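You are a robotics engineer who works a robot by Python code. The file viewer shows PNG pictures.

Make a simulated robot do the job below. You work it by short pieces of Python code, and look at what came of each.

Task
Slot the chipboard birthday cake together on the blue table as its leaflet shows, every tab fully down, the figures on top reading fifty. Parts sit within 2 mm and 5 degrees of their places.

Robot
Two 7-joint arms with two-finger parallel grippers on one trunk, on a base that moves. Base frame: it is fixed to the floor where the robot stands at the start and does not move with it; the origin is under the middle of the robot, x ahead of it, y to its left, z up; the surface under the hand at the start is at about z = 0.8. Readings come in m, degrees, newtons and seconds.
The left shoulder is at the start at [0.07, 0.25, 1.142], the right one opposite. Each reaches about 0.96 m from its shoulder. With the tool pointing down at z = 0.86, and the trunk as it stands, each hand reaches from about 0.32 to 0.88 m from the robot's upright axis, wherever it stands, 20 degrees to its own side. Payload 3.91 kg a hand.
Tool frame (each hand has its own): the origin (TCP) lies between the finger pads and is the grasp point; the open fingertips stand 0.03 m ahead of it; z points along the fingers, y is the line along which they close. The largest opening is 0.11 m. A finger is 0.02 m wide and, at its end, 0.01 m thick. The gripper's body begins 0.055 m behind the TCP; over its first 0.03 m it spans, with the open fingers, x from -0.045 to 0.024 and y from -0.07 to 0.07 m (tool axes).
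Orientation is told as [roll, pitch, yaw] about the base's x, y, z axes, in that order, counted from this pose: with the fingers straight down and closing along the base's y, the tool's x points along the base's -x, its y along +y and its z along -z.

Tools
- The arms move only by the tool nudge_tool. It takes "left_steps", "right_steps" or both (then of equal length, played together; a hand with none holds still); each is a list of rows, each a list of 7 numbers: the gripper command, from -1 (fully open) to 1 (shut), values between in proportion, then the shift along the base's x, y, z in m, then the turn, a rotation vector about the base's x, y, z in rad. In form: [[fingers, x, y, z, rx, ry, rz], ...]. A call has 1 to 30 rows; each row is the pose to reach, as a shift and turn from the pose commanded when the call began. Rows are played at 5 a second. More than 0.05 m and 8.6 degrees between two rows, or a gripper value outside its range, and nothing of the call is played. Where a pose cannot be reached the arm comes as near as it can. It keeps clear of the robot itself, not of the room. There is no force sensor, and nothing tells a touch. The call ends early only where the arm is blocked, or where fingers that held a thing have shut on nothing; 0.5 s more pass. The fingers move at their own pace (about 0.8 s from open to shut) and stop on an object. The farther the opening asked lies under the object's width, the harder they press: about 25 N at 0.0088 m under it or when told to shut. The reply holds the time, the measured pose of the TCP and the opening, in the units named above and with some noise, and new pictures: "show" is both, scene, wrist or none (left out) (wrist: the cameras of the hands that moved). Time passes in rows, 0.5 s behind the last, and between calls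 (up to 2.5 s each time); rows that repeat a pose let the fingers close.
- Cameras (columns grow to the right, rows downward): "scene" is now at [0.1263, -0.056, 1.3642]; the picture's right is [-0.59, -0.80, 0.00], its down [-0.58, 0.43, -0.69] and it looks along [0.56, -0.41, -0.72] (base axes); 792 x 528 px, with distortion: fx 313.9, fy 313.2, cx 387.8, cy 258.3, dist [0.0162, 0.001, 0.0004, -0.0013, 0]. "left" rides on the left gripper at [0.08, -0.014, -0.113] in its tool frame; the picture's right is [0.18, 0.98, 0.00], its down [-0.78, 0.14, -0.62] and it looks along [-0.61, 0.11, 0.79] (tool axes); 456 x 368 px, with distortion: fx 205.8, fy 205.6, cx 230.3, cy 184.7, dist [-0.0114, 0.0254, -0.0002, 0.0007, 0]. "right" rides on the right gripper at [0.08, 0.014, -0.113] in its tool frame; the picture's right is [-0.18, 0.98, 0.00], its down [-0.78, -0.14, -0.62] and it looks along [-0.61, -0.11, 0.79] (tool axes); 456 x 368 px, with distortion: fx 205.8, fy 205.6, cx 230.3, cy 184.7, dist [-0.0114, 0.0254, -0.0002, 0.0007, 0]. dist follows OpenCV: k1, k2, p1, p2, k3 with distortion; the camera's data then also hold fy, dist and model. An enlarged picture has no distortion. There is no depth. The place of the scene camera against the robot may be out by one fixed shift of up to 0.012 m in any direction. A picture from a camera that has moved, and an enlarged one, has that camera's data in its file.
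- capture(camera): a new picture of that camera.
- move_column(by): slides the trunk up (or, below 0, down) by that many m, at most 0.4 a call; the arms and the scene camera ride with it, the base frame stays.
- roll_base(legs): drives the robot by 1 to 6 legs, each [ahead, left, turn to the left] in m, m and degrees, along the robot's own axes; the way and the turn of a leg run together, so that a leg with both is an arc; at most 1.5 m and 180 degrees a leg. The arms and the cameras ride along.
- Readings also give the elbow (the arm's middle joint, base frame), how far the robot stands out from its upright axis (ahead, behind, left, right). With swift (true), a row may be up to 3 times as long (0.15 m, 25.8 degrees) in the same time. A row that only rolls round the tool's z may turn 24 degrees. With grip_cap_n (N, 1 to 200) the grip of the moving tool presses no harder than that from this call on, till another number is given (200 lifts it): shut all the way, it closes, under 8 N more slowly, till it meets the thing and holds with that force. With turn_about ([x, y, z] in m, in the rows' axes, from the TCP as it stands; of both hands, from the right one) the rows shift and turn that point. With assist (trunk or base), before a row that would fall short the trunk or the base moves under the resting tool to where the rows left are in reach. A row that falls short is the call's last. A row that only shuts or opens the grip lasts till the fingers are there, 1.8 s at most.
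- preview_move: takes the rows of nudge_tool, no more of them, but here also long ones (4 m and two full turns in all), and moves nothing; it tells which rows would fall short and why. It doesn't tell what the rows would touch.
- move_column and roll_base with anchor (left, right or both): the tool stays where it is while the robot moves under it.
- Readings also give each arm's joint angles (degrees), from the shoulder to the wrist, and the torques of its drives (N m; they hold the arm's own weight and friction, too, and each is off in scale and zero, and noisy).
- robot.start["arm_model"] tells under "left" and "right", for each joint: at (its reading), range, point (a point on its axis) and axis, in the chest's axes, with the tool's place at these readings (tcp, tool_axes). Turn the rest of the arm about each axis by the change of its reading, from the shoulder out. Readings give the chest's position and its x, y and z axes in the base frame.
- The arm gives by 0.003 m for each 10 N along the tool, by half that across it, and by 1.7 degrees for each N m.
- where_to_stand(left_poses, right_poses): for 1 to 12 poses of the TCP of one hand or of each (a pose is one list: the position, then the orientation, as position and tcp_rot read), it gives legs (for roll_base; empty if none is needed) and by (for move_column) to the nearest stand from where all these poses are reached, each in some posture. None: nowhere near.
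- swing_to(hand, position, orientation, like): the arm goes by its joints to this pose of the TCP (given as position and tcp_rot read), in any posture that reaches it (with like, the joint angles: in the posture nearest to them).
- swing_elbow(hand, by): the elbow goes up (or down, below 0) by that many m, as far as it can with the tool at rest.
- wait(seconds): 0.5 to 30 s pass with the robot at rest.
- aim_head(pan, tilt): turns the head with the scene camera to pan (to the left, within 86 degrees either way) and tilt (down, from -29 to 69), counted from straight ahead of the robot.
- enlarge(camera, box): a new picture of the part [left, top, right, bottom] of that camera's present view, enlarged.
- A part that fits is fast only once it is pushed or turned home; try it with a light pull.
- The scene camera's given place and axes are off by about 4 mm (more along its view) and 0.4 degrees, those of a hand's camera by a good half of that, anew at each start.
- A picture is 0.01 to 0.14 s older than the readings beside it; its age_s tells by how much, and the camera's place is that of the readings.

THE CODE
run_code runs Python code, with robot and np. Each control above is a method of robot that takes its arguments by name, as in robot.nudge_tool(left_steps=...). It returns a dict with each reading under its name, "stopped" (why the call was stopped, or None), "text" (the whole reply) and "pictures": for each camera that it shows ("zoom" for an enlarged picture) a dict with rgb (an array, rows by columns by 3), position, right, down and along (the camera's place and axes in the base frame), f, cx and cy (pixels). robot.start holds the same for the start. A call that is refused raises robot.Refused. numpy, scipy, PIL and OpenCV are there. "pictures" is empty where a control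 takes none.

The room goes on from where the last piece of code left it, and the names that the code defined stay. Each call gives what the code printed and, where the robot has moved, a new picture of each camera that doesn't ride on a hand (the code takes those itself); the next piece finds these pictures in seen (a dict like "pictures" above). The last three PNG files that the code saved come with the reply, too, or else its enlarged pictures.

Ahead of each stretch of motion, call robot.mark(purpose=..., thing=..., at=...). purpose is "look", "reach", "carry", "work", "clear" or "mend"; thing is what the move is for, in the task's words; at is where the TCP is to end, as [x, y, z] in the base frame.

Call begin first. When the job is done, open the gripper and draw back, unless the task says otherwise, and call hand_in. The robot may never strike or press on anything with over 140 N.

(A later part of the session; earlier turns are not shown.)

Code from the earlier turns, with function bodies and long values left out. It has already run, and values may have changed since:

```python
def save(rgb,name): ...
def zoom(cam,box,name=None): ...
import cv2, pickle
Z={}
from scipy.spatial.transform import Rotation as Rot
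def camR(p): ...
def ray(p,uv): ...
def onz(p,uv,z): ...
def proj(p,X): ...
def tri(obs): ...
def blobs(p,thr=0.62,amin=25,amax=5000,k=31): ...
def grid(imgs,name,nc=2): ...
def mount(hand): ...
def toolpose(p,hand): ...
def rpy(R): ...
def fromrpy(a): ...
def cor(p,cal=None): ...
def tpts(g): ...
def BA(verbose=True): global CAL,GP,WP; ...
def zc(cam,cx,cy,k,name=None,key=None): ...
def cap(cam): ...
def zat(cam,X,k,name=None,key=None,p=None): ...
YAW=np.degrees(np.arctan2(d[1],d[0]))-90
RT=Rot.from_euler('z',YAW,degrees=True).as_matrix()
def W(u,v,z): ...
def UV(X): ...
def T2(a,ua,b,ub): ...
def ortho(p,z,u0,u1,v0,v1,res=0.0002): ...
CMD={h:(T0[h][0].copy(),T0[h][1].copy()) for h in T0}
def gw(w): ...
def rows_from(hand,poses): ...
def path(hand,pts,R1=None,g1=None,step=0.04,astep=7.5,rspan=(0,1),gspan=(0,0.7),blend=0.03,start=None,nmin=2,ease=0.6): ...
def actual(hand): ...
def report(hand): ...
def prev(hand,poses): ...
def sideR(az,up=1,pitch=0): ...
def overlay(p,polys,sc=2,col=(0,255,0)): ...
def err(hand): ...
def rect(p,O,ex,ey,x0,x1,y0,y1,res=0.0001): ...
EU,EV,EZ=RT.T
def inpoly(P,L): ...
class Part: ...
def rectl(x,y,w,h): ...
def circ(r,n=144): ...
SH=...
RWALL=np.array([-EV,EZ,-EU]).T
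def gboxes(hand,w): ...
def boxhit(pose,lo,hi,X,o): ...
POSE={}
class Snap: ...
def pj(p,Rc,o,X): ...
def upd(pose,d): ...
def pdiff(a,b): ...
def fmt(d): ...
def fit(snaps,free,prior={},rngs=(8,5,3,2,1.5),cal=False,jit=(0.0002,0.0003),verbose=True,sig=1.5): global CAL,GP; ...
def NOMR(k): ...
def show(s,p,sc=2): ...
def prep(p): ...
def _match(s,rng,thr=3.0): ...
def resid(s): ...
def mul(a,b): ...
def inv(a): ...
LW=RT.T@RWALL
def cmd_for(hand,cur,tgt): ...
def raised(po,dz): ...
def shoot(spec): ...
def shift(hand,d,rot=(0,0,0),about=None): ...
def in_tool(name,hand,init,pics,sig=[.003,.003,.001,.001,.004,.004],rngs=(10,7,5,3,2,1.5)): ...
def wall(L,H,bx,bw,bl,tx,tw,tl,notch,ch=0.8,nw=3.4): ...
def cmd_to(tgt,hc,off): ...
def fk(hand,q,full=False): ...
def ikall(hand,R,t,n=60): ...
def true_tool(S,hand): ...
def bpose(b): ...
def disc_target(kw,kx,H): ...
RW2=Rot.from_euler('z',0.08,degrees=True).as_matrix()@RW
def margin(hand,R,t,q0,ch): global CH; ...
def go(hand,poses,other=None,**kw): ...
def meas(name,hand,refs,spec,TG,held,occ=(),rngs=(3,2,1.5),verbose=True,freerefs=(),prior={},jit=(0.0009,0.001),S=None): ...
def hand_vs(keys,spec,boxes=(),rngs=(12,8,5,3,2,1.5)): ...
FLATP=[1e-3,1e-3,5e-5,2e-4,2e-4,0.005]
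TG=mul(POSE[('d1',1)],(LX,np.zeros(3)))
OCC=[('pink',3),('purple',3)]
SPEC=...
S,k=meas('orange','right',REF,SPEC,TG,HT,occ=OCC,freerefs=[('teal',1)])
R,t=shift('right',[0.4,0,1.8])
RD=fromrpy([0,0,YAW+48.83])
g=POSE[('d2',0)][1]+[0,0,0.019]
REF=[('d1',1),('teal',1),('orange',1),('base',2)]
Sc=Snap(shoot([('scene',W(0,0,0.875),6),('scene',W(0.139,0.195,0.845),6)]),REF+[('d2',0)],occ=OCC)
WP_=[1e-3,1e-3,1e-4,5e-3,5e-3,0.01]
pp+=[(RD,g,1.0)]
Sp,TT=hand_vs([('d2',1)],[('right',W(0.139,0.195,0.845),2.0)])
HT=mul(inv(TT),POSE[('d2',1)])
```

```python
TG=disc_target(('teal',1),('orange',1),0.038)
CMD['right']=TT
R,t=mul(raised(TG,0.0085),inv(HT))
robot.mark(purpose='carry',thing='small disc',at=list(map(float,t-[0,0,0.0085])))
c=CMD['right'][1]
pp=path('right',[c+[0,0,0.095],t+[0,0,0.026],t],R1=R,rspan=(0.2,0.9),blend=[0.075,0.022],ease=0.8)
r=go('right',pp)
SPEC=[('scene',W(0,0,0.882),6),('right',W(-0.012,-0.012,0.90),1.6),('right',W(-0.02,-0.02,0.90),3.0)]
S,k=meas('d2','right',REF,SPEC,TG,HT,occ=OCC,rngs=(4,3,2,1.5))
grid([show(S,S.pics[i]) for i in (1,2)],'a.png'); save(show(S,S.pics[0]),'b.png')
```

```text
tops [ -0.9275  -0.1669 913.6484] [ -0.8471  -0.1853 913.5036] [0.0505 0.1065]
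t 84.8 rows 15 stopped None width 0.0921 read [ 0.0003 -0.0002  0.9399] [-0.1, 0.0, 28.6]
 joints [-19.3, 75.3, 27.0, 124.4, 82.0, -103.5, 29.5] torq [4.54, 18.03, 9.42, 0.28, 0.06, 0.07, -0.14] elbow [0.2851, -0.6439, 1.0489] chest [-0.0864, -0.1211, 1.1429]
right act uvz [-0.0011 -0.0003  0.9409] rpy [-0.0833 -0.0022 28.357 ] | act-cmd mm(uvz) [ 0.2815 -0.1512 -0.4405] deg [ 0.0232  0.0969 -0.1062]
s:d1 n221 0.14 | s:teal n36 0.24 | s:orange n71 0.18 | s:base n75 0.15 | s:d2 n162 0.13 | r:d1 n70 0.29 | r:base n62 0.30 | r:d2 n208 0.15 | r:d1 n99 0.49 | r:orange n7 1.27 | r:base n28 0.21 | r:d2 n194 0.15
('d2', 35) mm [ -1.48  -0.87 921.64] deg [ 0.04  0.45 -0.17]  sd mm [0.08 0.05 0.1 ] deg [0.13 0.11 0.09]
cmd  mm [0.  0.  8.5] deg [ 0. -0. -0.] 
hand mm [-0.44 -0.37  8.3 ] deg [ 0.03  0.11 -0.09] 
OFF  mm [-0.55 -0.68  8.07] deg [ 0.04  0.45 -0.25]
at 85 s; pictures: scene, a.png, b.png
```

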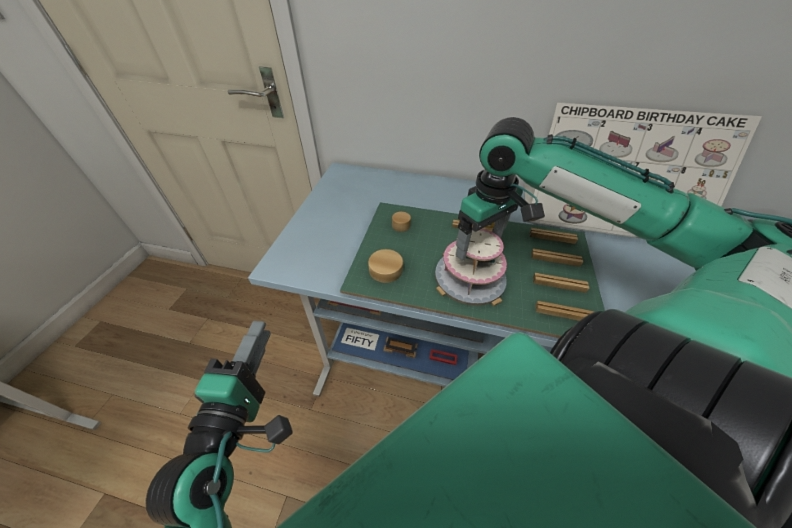

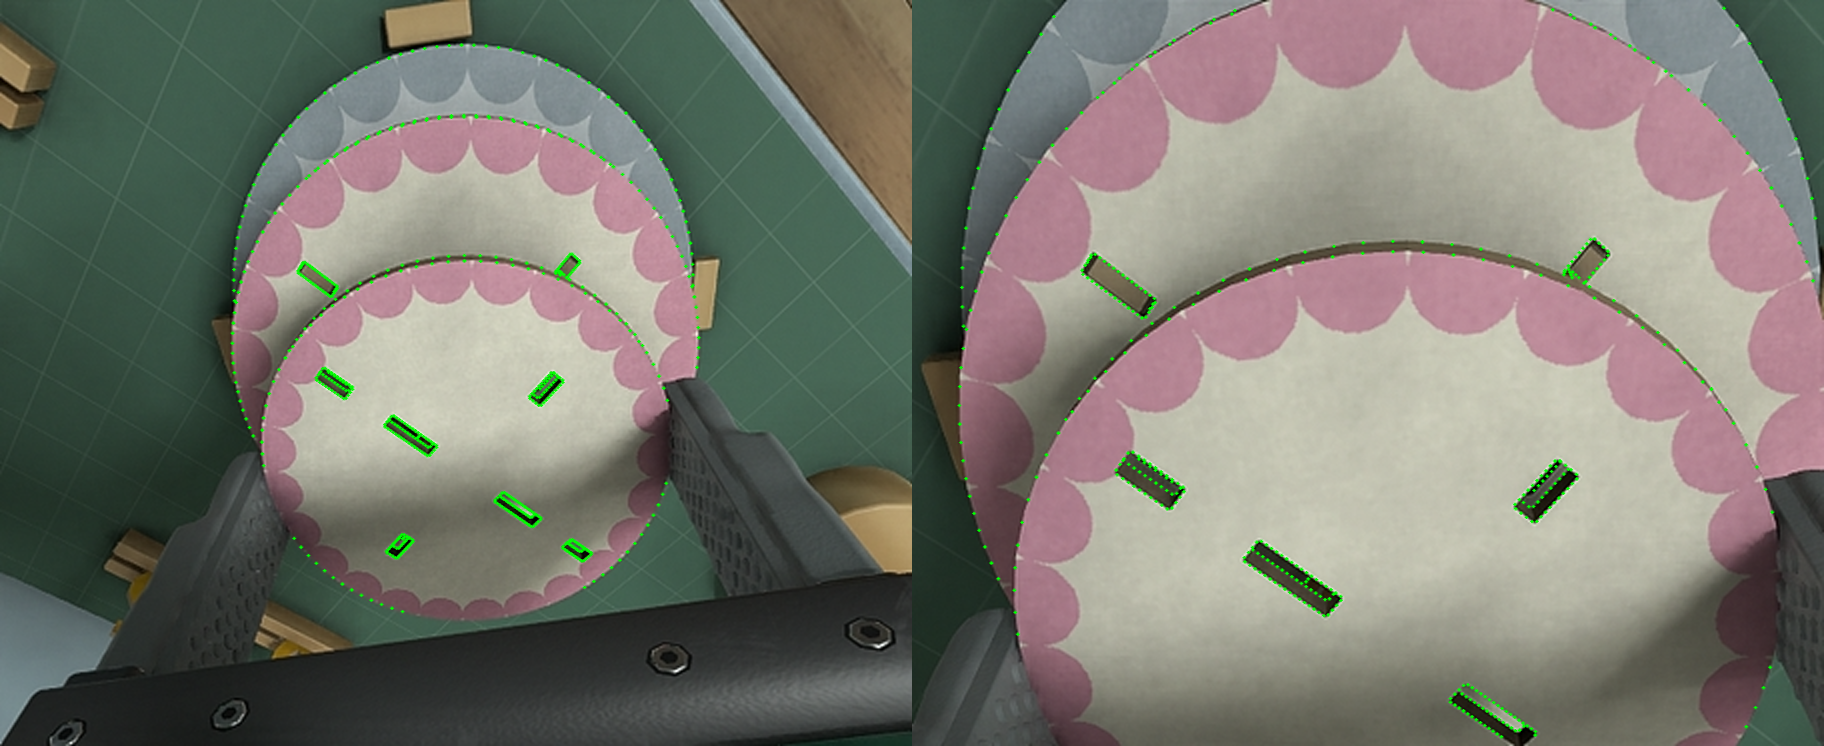

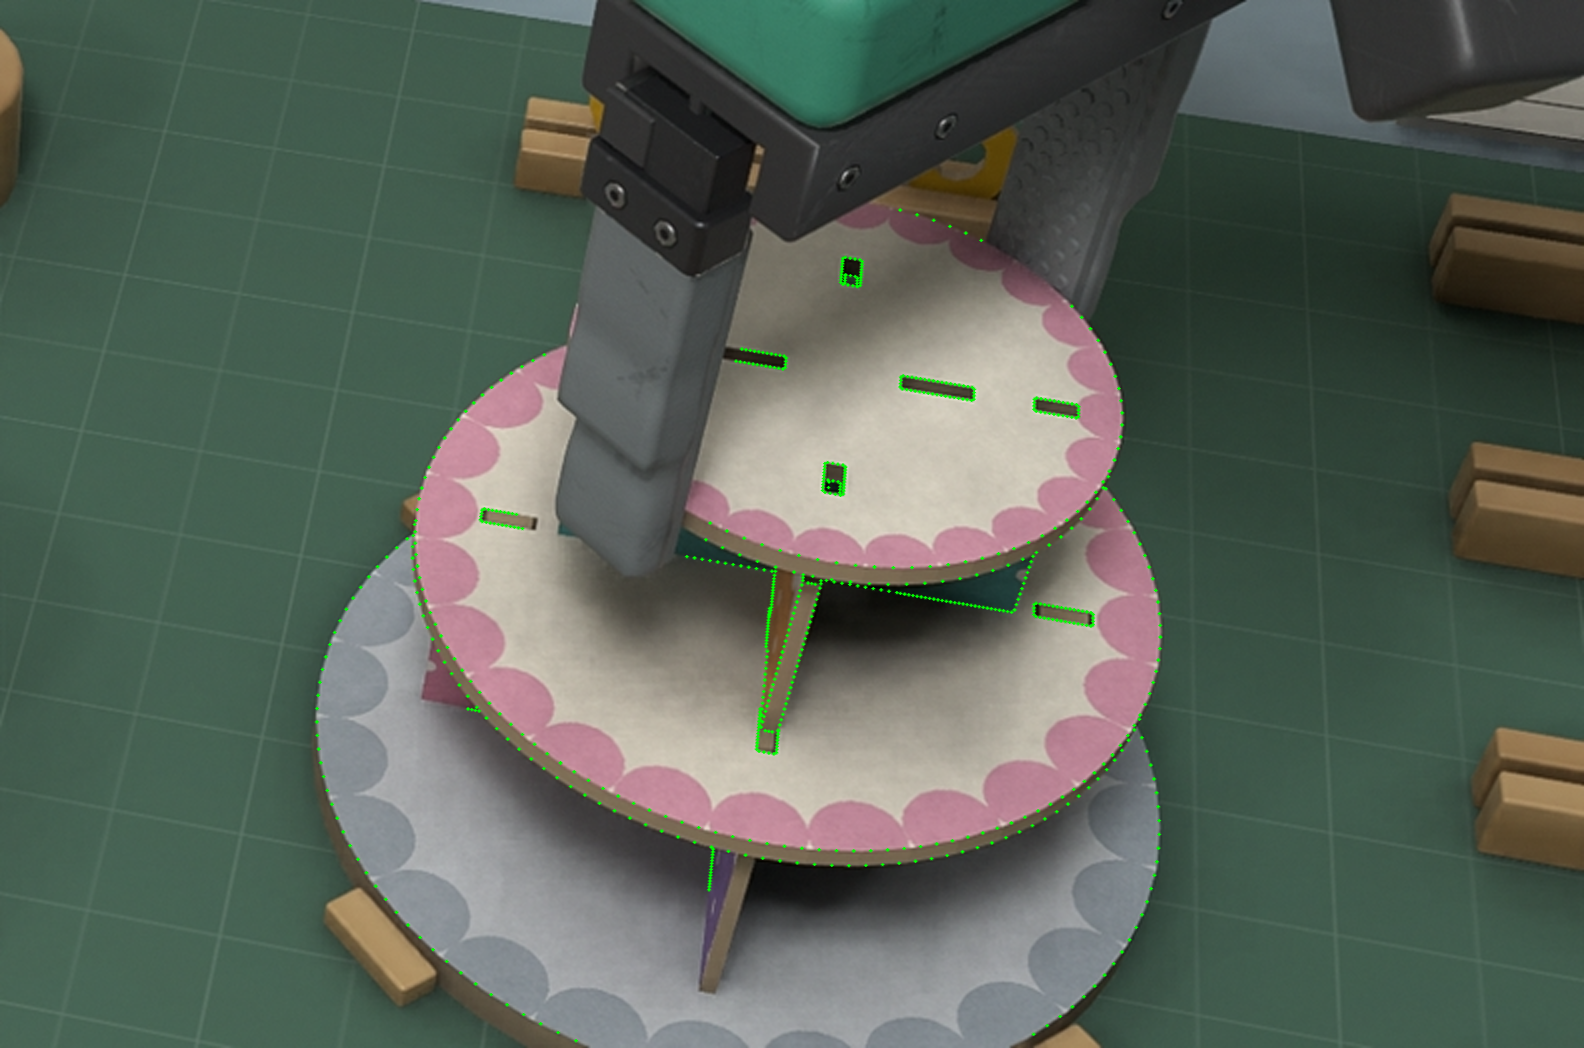

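```python
CMD['right']=true_tool(S,'right'); HT=mul(inv(CMD['right']),POSE[k])
R,t=shift('right',[0.55,0.65,-3.1],rot=(0,-0.33,0.22),about=POSE[k][1])
r=go('right',path('right',[t],R1=R,nmin=2))
S,k=meas('d2','right',REF,SPEC,TG,HT,occ=OCC)
grid([show(S,S.pics[i]) for i in (1,2)],'a.png')
```

```text
t 85.4 rows 2 stopped None width 0.0921 read [-0.0001  0.0006  0.9384] [-0.4, -0.4, 28.6]
 joints [-19.4, 75.2, 26.6, 124.5, 81.4, -103.1, 29.6] torq [4.58, 17.66, 10.24, 0.72, 0.0, 0.08, -0.09] elbow [0.2825, -0.6442, 1.0476] chest [-0.0864, -0.121, 1.1429]
right act uvz [-0.0015 -0.0004  0.9393] rpy [-0.3411 -0.3777 28.5814] | act-cmd mm(uvz) [-0.1073 -0.3123  1.6347] deg [ 0.0475 -0.1114 -0.1003]
s:d1 n220 0.15 | s:teal n26 0.26 | s:orange n64 0.11 | s:base n79 0.12 | s:d2 n157 0.10 | r:d1 n69 0.13 | r:base n62 0.25 | r:d2 n189 0.12 | r:d1 n96 0.28 | r:orange n8 0.62 | r:base n24 0.22 | r:d2 n191 0.13
('d2', 36) mm [ -0.89  -0.41 919.52] deg [ 0.2   0.02 -0.01]  sd mm [0.08 0.05 0.1 ] deg [0.13 0.11 0.09]
cmd  mm [-0.   -0.03  4.97] deg [ 0.04  0.12 -0.03] 
hand mm [ 0.04 -0.3   6.12] deg [ 0.14  0.03 -0.09] 
OFF  mm [ 0.03 -0.22  5.95] deg [ 0.2   0.02 -0.09]
at 85 s; pictures: scene, a.png
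```

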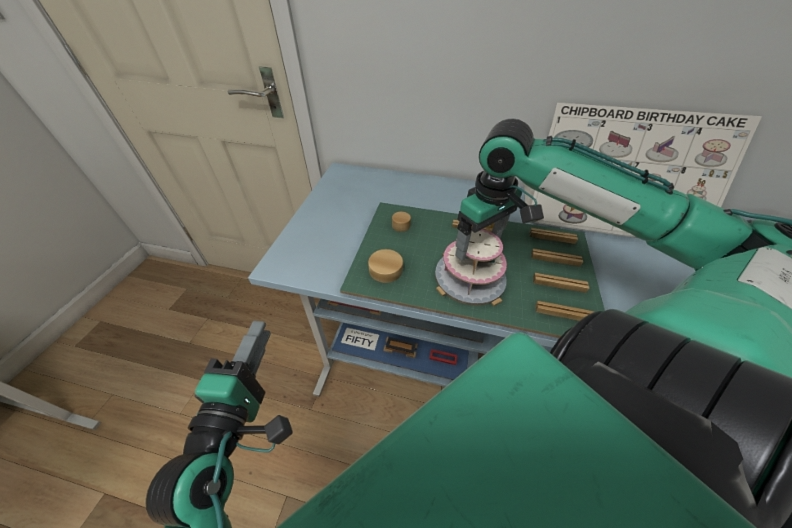

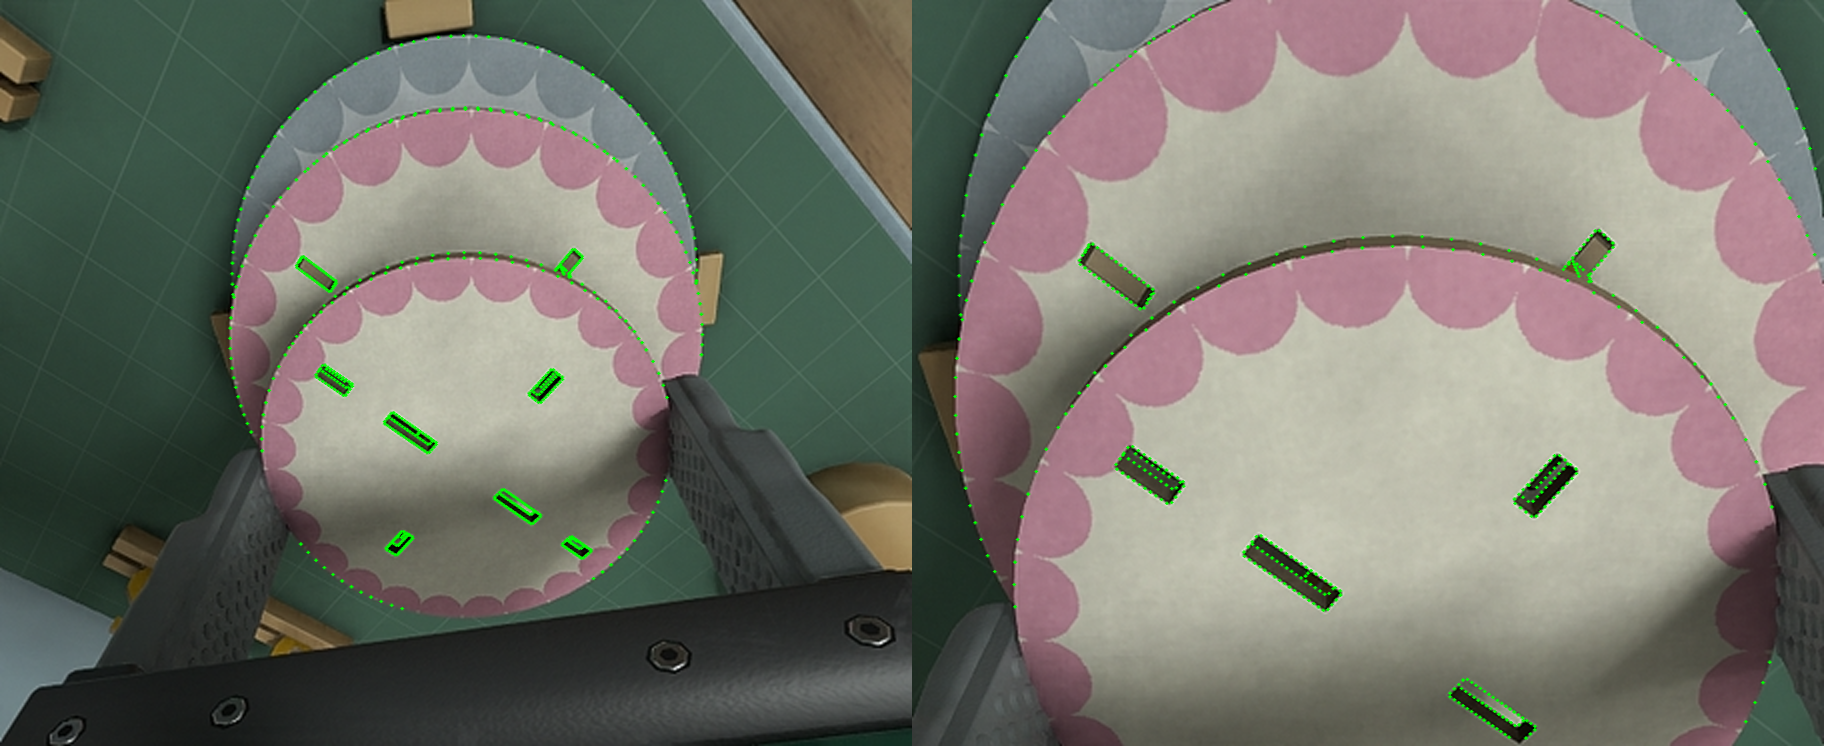

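```python
robot.mark(purpose='work',thing='small disc',at=list(map(float,CMD['right'][1]-[0,0,0.005])))
r=go('right',[(*shift('right',[0,0.25,-z],rot=(0,0,0.05)),1.0) for z in (0.8,2.2,4.2,6.2)])
S,k=meas('d2','right',REF,SPEC,TG,HT,occ=OCC)
grid([show(S,S.pics[1]),overlay(S.pics[2],[])],'a.png'); save(S.pics[0]['rgb'],'b.png')
```

```text
t 86.5 rows 4 stopped None width 0.0921 read [0.0004 0.0006 0.9317] [-0.3, -0.3, 28.5]
 joints [-19.8, 74.8, 26.2, 124.4, 80.6, -102.6, 29.3] torq [4.02, 17.92, 9.25, 0.73, -0.05, 0.07, -0.08] elbow [0.2839, -0.6443, 1.0448] chest [-0.0865, -0.121, 1.143]
right act uvz [0.0002 0.     0.9329] rpy [-0.3151 -0.3537 28.4743] | act-cmd mm(uvz) [ 1.5131 -0.0966  1.394 ] deg [ 0.0465 -0.076  -0.2572]
s:d1 n212 0.15 | s:teal n14 0.24 | s:orange n58 0.13 | s:base n76 0.21 | s:d2 n151 0.10 | r:d1 n73 0.38 | r:base n62 0.30 | r:d2 n131 0.20 | r:d1 n94 0.42 | r:teal n15 0.87 | r:orange n7 1.55 | r:base n24 0.14 | r:d2 n173 0.17
('d2', 37) mm [ -0.52  -0.38 914.13] deg [ 0.19  0.02 -0.05]  sd mm [0.08 0.05 0.11] deg [0.14 0.11 0.1 ]
cmd  mm [-0.    0.22 -1.23] deg [0.04 0.12 0.02] 
hand mm [ 0.41 -0.17  0.73] deg [ 0.11  0.02 -0.17] 
OFF  mm [ 0.4  -0.2   0.55] deg [ 0.19  0.02 -0.13]
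at 86 s; pictures: scene, a.png, b.png
```

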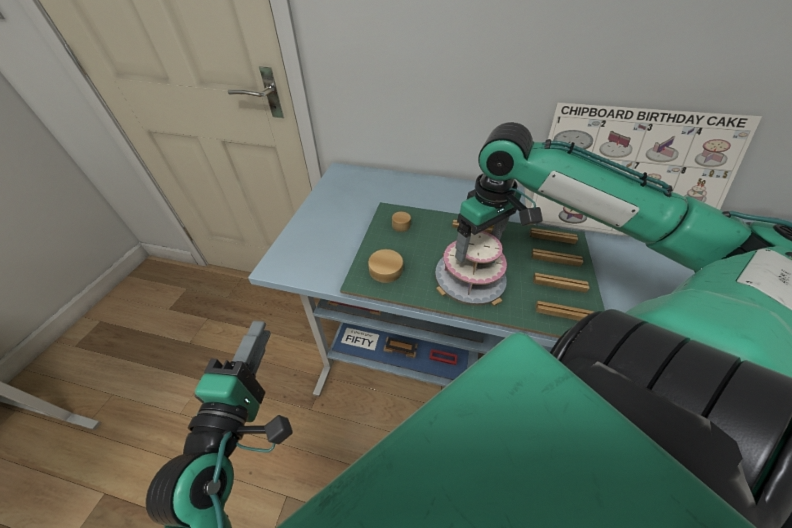

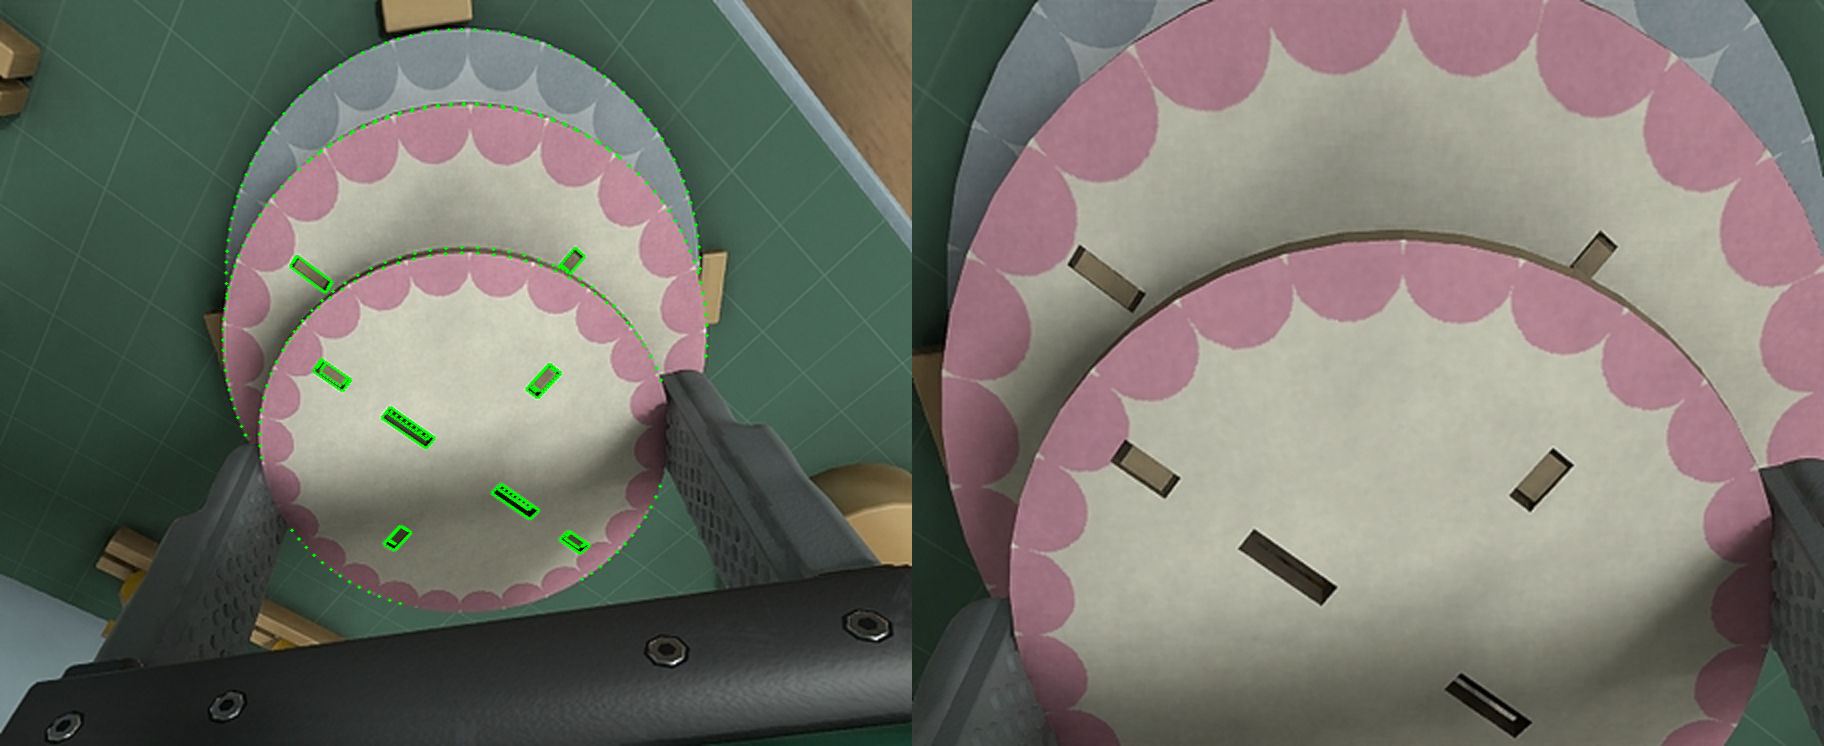

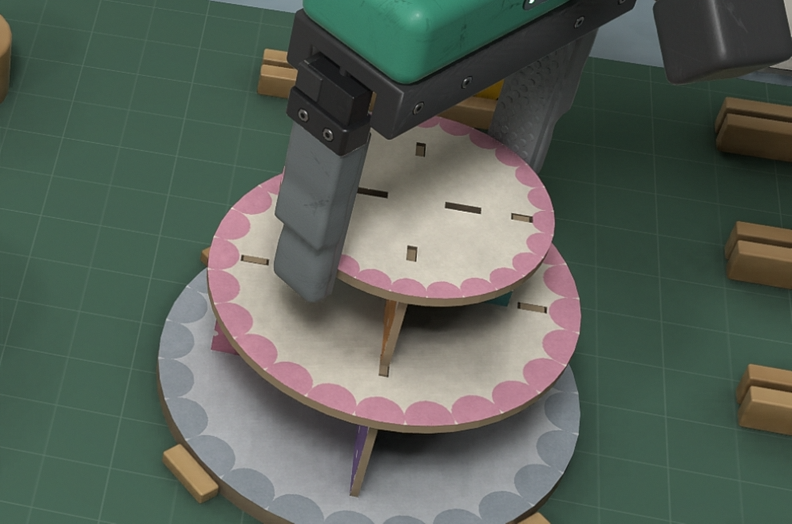

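```python
POSE[('d2',2)]=POSE[k]
print('5 TL',T2('s_fig',(448,190),'l_fig',(557-456,576-373)),'TR',T2('s_fig',(491,183),'l_fig',(502-456,552-373)))
ims=[rect(Z[n],W(0.1725,0,0.815),-EV,EZ,-0.06,0.06,0.005,0.055,0.0001) for n in ('s_fig','s_fig2','l_fig')]
grid(ims,'a.png',1)
save(cv2.resize(np.rot90(Z['r_leaf']['rgb'],-1)[80:230,50:220].copy(),None,fx=5,fy=5,interpolation=cv2.INTER_CUBIC),'b.png')
```

```text
5 TL (array([ 0.1708, -0.0241,  0.865 ]), [0.12, 0.12]) TR (array([ 0.1718, -0.0437,  0.8635]), [0.29, 0.29])
at 86 s; pictures: a.png, b.png
```

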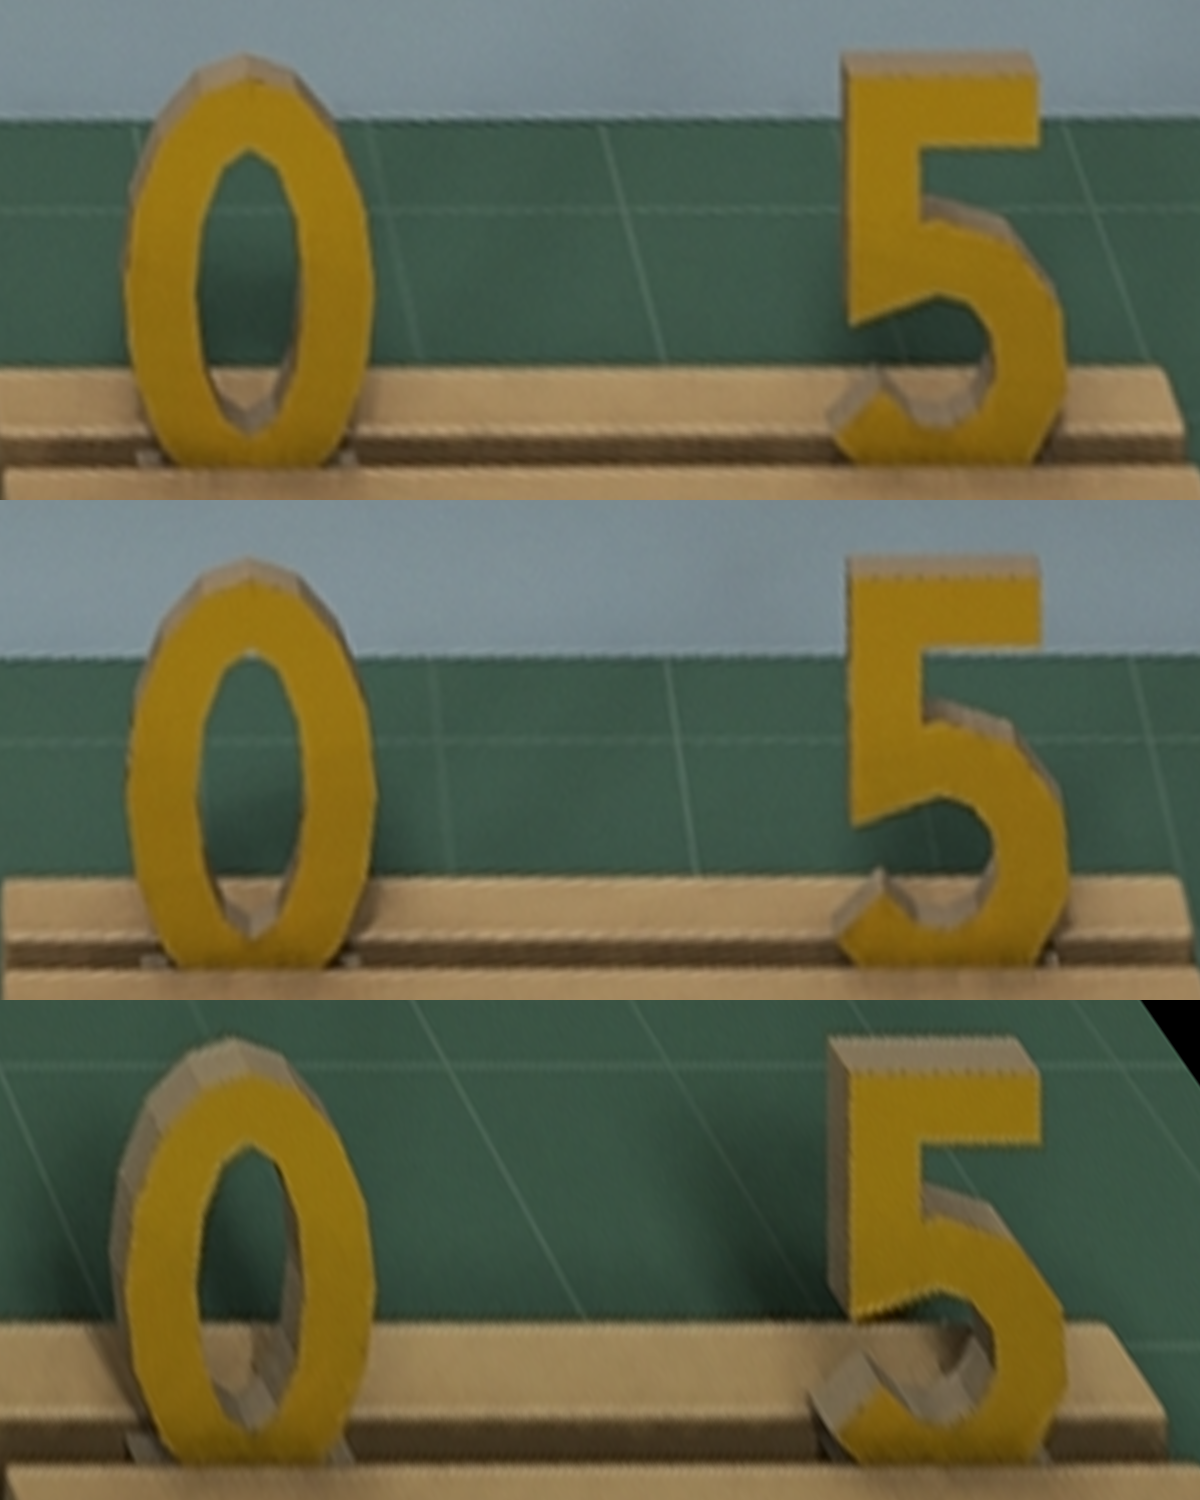

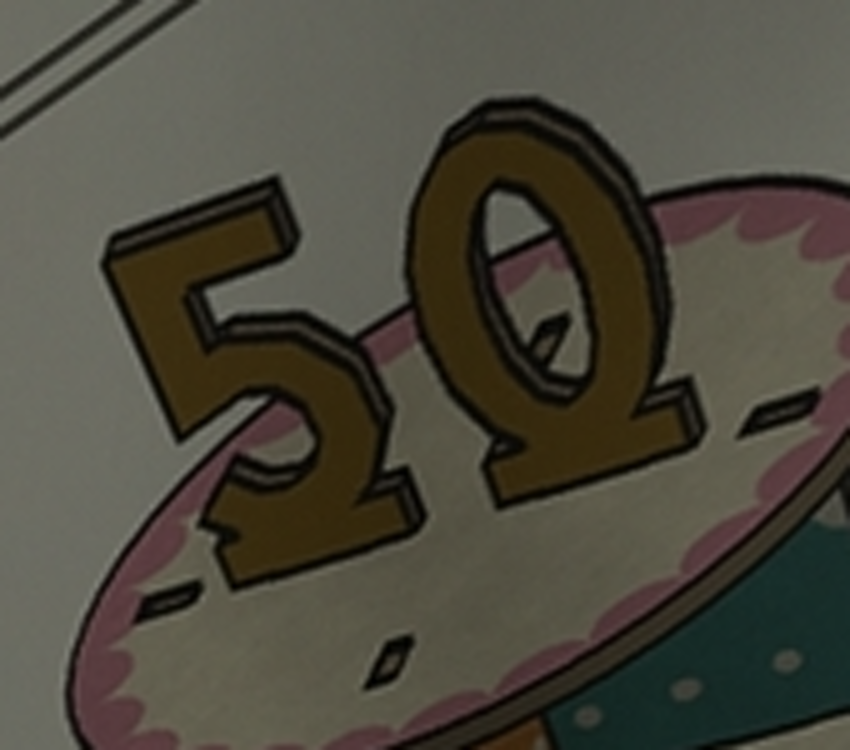

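```python
def foot(fw=10.5,fh=6.0,tl=3.8,tx=0.0): return [(-fw+tx,fh),(-fw+tx,0),(-6+tx,0),(-6+tx,-tl+.8),(-5.2+tx,-tl),(5.2+tx,-tl),(6+tx,-tl+.8),(6+tx,0),(fw+tx,0),(fw+tx,fh)]
FIVE=[(6,6),(8.4,8.2),(11.7,15.0),(11.1,23.2),(6,30.6),(-1.1,32.4),(-3,31.7),(-3,39.7),(9,39.7),(9,46.8),(-10.1,46.8),(-10.1,21.7),(-1,24.9),(2,23.9),(4.2,20.7),(4.4,16.9),(2.6,13.2),(-.2,11.4),(-3.7,11.9),(-6.7,15.6),(-11.5,11.2),(-7.5,6)]
an=np.radians(np.arange(-45,226,22.5))
ZERO=[(5.8,6)]+[(12.4*np.cos(a),25+21.7*np.sin(a)) for a in an]+[(-5.8,6)]
ZIN=[(5.4*np.cos(a),25+14.5*np.sin(a)) for a in np.radians(np.arange(360,0,-22.5))]
SH['five']=Part([foot()+FIVE],-1.5,1.5); SH['zero']=Part([foot()+ZERO,ZIN],-1.5,1.5)
RF=Rot.from_euler('z',0.08,degrees=True).as_matrix()@RWALL
POSE[('five',0)]=(RF,W(0.1742,-0.0351,0.8157)); POSE[('zero',0)]=(RF,W(0.1741,0.0349,0.8157))
FRACK=[((RT,W(0.174,0,0)),(-0.011,-0.06,0.81),(0.011,0.06,0.825))]
R,t=shift('right',[-0.2,0,-1.3])
r=go('right',[(R,t,1.0)])
robot.mark(purpose='clear',thing='small disc',at=list(map(float,t+[0,0,0.035])))
r=go('right',[(R,t,-1.0)])
g=POSE[('five',0)][1]+[0,0,0.0483]
robot.mark(purpose='reach',thing='figure 5',at=list(map(float,g)))
pp=path('right',[t+[0,0,0.04],g+[0,0,0.09],g+[0,0,0.04]],R1=RW2,g1=gw(0.024),rspan=(0.12,0.92),gspan=(0.15,0.7),blend=[0.022,0.04],ease=0.7,astep=8.3)
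r=go('right',pp)
Sp,TT=hand_vs([('five',0),('zero',0)],[('right',W(0.174,-0.02,0.85),2.4),('right',W(0.174,-0.038,0.85),6)],FRACK)
grid([show(Sp,p) for p in Sp.pics],'a.png')
REF=[('d2',2),('d1',1),('teal',1),('orange',1),('base',2)]
POSE[('d2',2)]=(TG[0],np.r_[POSE[('d2',2)][1][:2],TG[1][2]])
Sc=Snap(shoot([('scene',W(0,0,0.875),6)]),REF,occ=OCC)
fit([Sc],[],rngs=(8,4,2),jit=(0.0009,0.001),sig=1.0,verbose=False)
fit([Sc],REF[:2],prior={kk:(POSE[kk],FLATP) for kk in REF[:2]},rngs=(3,2,1.5),jit=(0.0009,0.001),sig=1.0)
save(overlay(Sc.pics[0],[]),'b.png')
```

```text
t 86.7 rows 1 stopped None width 0.0921 read [0.0006 0.0006 0.9316] [-0.3, -0.3, 28.5]
 joints [-19.8, 74.8, 26.2, 124.4, 80.6, -102.6, 29.3] torq [3.15, 17.1, 8.02, 0.27, -0.08, 0.06, -0.07] elbow [0.279, -0.6441, 1.0447] chest [-0.0866, -0.1209, 1.143]
right act uvz [0.0003 0.0001 0.9328] rpy [-0.3475 -0.3775 28.4782] | act-cmd mm(uvz) [ 1.8823 -0.0648  2.6361] deg [ 0.0431 -0.1161 -0.2535]
t 87.4 rows 1 stopped None width 0.1098 read [0.0003 0.001  0.93  ] [-0.4, -0.3, 29.0]
 joints [-19.8, 74.9, 25.9, 124.5, 80.5, -102.3, 28.9] torq [3.87, 16.85, 9.5, 0.38, -0.08, 0.11, -0.18] elbow [0.279, -0.6441, 1.0447] chest [-0.0864, -0.121, 1.1429]
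right act uvz [-0.0021 -0.      0.9302] rpy [-0.3611 -0.2854 29.0301] | act-cmd mm(uvz) [-0.5241 -0.1625  0.01  ] deg [-0.0349 -0.0659  0.2983]
t 90.1 rows 11 stopped None width 0.0242 read [ 0.1739 -0.0347  0.9035] [0.1, -0.2, 70.1]
 joints [-25.6, 95.1, 14.2, 92.0, 94.2, -78.1, -36.4] torq [7.06, 20.71, 11.28, -1.34, 0.01, 0.03, -0.05] elbow [0.3304, -0.6259, 1.1701] chest [-0.086, -0.1212, 1.1424]
right act uvz [ 0.1739 -0.035   0.9039] rpy [-0.0613 -0.1679 70.1868] | act-cmd mm(uvz) [-0.323   0.139  -0.1496] deg [ 0.1682 -0.0605  0.3376]
r:five n63 0.46 | r:zero n31 0.88 | r:five n167 0.42
jit mm [-0.2   1.05  0.32] deg [-0.01 -0.03  0.03] 
true tool [ 0.1743 -0.034   0.9043] [-0.068  -0.1726 70.1478] true-cmd mm [0.11 1.12 0.25] deg [ 0.17 -0.07  0.3 ]
s:d2 n219 0.11 | s:d1 n236 0.15 | s:teal n26 0.15 | s:orange n56 0.37 | s:base n90 0.23
('d2', 2) mm [ -0.77  -0.42 913.58] deg [-0.    0.    0.21]  sd mm [0.12 0.08 0.05] deg [0.01 0.01 0.14]
('d1', 1) mm [ -0.84  -0.09 871.59] deg [-0.03  0.    0.17]  sd mm [0.1  0.07 0.05] deg [0.01 0.01 0.1 ]
at 90 s; pictures: scene, a.png, b.png
```

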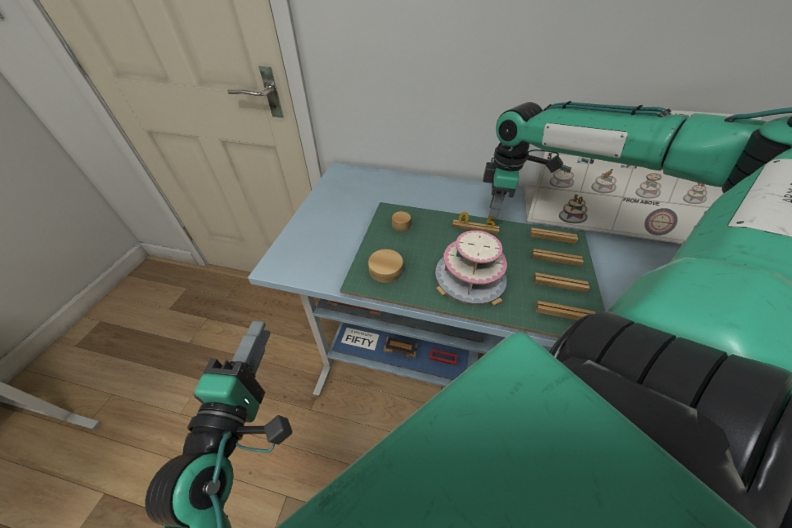

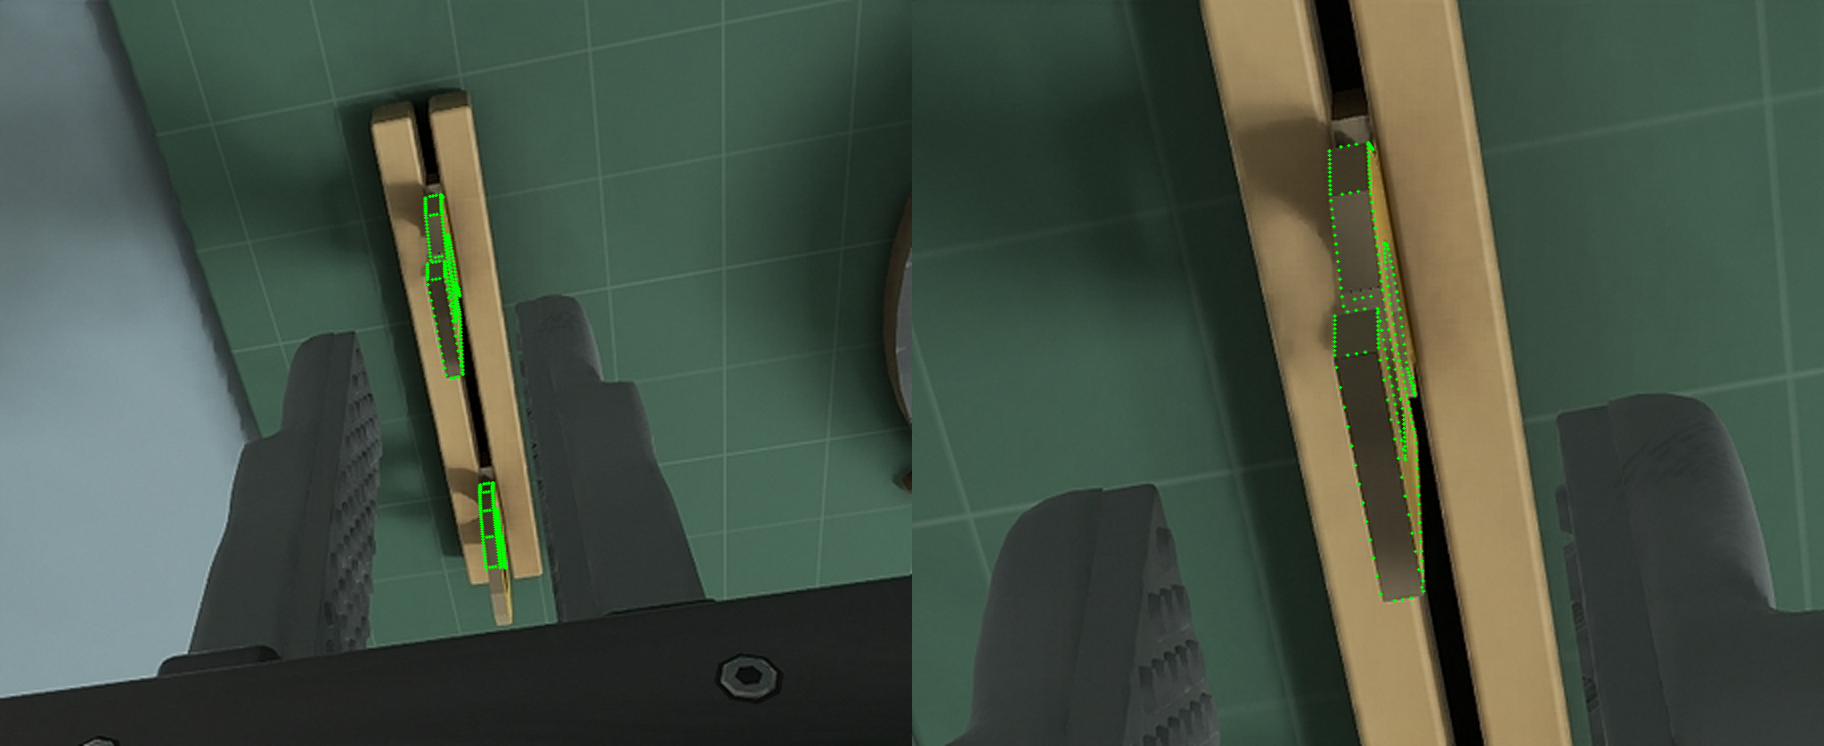

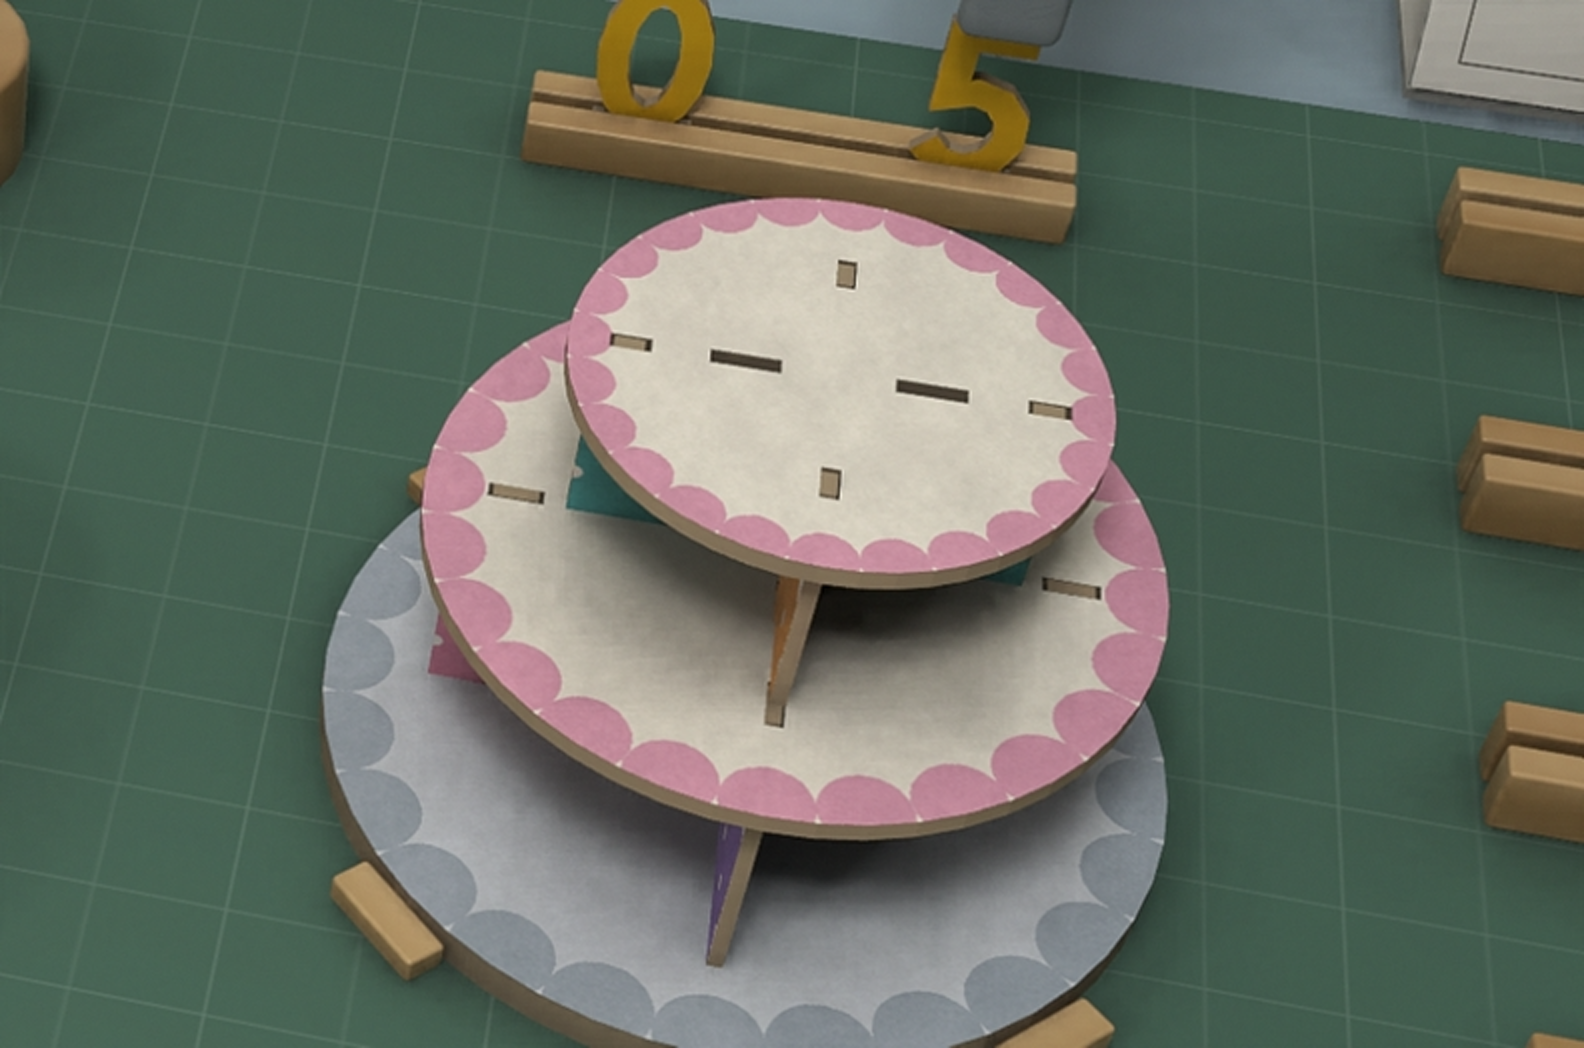

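```python
CMD['right']=TT; g=POSE[('five',0)][1]+[0,0,0.051]
pp=path('right',[g],R1=RW2,step=0.02); pp+=[(RW2,g,1.0)]
r=go('right',pp)
assert 0.0012<r['right_gripper_width']<0.004
HT=mul(inv(CMD['right']),POSE[('five',0)])
TG=mul(POSE[('d2',2)],(LW,np.array([0,0.016,0])))
R,t=mul(raised(TG,0.009),inv(HT))
robot.mark(purpose='carry',thing='figure 5',at=list(map(float,t-[0,0,0.009])))
pp=path('right',[g+[0,0,0.115],t+[0,0,0.028],t],R1=R,rspan=(0.3,0.9),blend=[0.08,0.024],ease=0.8)
r=go('right',pp)
SPEC=[('scene',W(0,0,0.895),6),('right',W(0,-0.005,0.9),2.4),('right',W(0,0.008,0.92),6)]
REF=[('d2',2),('d1',1),('base',2)]; OCC=[('pink',3),('purple',3),('teal',1),('orange',1)]
S,k=meas('five','right',REF,SPEC,TG,HT,occ=OCC,rngs=(4,3,2,1.5))
grid([show(S,S.pics[i]) for i in (1,2)],'a.png')
R_,t_=POSE[k]; a=rect(dict(S.pics[0],position=S.pics[0]['position']+S.pics[0]['R']@S.jit['scene'][:3]),t_+R_[:,2]*0.0015,R_[:,0],R_[:,1],-0.02,0.02,-0.015,0.025,0.00005)
grid([show(S,S.pics[0],4)[200:1000,1200:2000],a],'b.png')
```

```text
t 91.4 rows 3 stopped None width 0.0026 read [ 0.1754 -0.0357  0.8674] [0.1, -0.2, 69.4]
 joints [-32.6, 97.9, 13.3, 90.8, 96.8, -70.3, -36.4] torq [7.13, 19.17, 11.03, -1.84, -0.05, 0.19, -0.08] elbow [0.3401, -0.6167, 1.1806] chest [-0.086, -0.1211, 1.1424]
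right act uvz [ 0.1737 -0.0356  0.8679] rpy [ 0.1299 -0.1823 69.6633] | act-cmd mm(uvz) [-0.5187 -0.4861  1.2227] deg [ 0.1823  0.1299 -0.1856]
t 94.4 rows 13 stopped None width 0.0029 read [0.0011 0.0154 0.9738] [-0.1, 0.1, 69.5]
 joints [-14.0, 81.6, 23.4, 123.4, 88.0, -102.2, -8.6] torq [4.77, 17.98, 10.43, -0.45, -0.07, -0.01, -0.08] elbow [0.3036, -0.6388, 1.0888] chest [-0.087, -0.121, 1.1417]
right act uvz [-0.0005  0.0156  0.9743] rpy [-0.061  -0.0264 69.5886] | act-cmd mm(uvz) [ 0.3131 -0.022   0.6764] deg [ 0.0274 -0.0611 -0.3929]
s:d2 n256 0.13 | s:d1 n250 0.14 | s:base n70 0.18 | s:five n34 0.20 | r:d2 n141 0.24 | r:d1 n97 0.36 | r:base n33 0.33 | r:five n37 0.30 | r:d2 n99 0.25 | r:five n57 0.33
('five', 38) mm [ -0.16  14.77 922.74] deg [-0.8  -0.1   0.16]  sd mm [0.09 0.09 0.14] deg [0.14 0.22 0.56]
cmd  mm [0. 0. 9.] deg [ 0.  0. -0.] 
hand mm [ 0.51 -0.62  9.84] deg [ 0.02  0.02 -0.36] 
OFF  mm [ 0.66 -0.81  9.16] deg [-0.8  -0.1  -0.05]
at 94 s; pictures: scene, a.png, b.png
```

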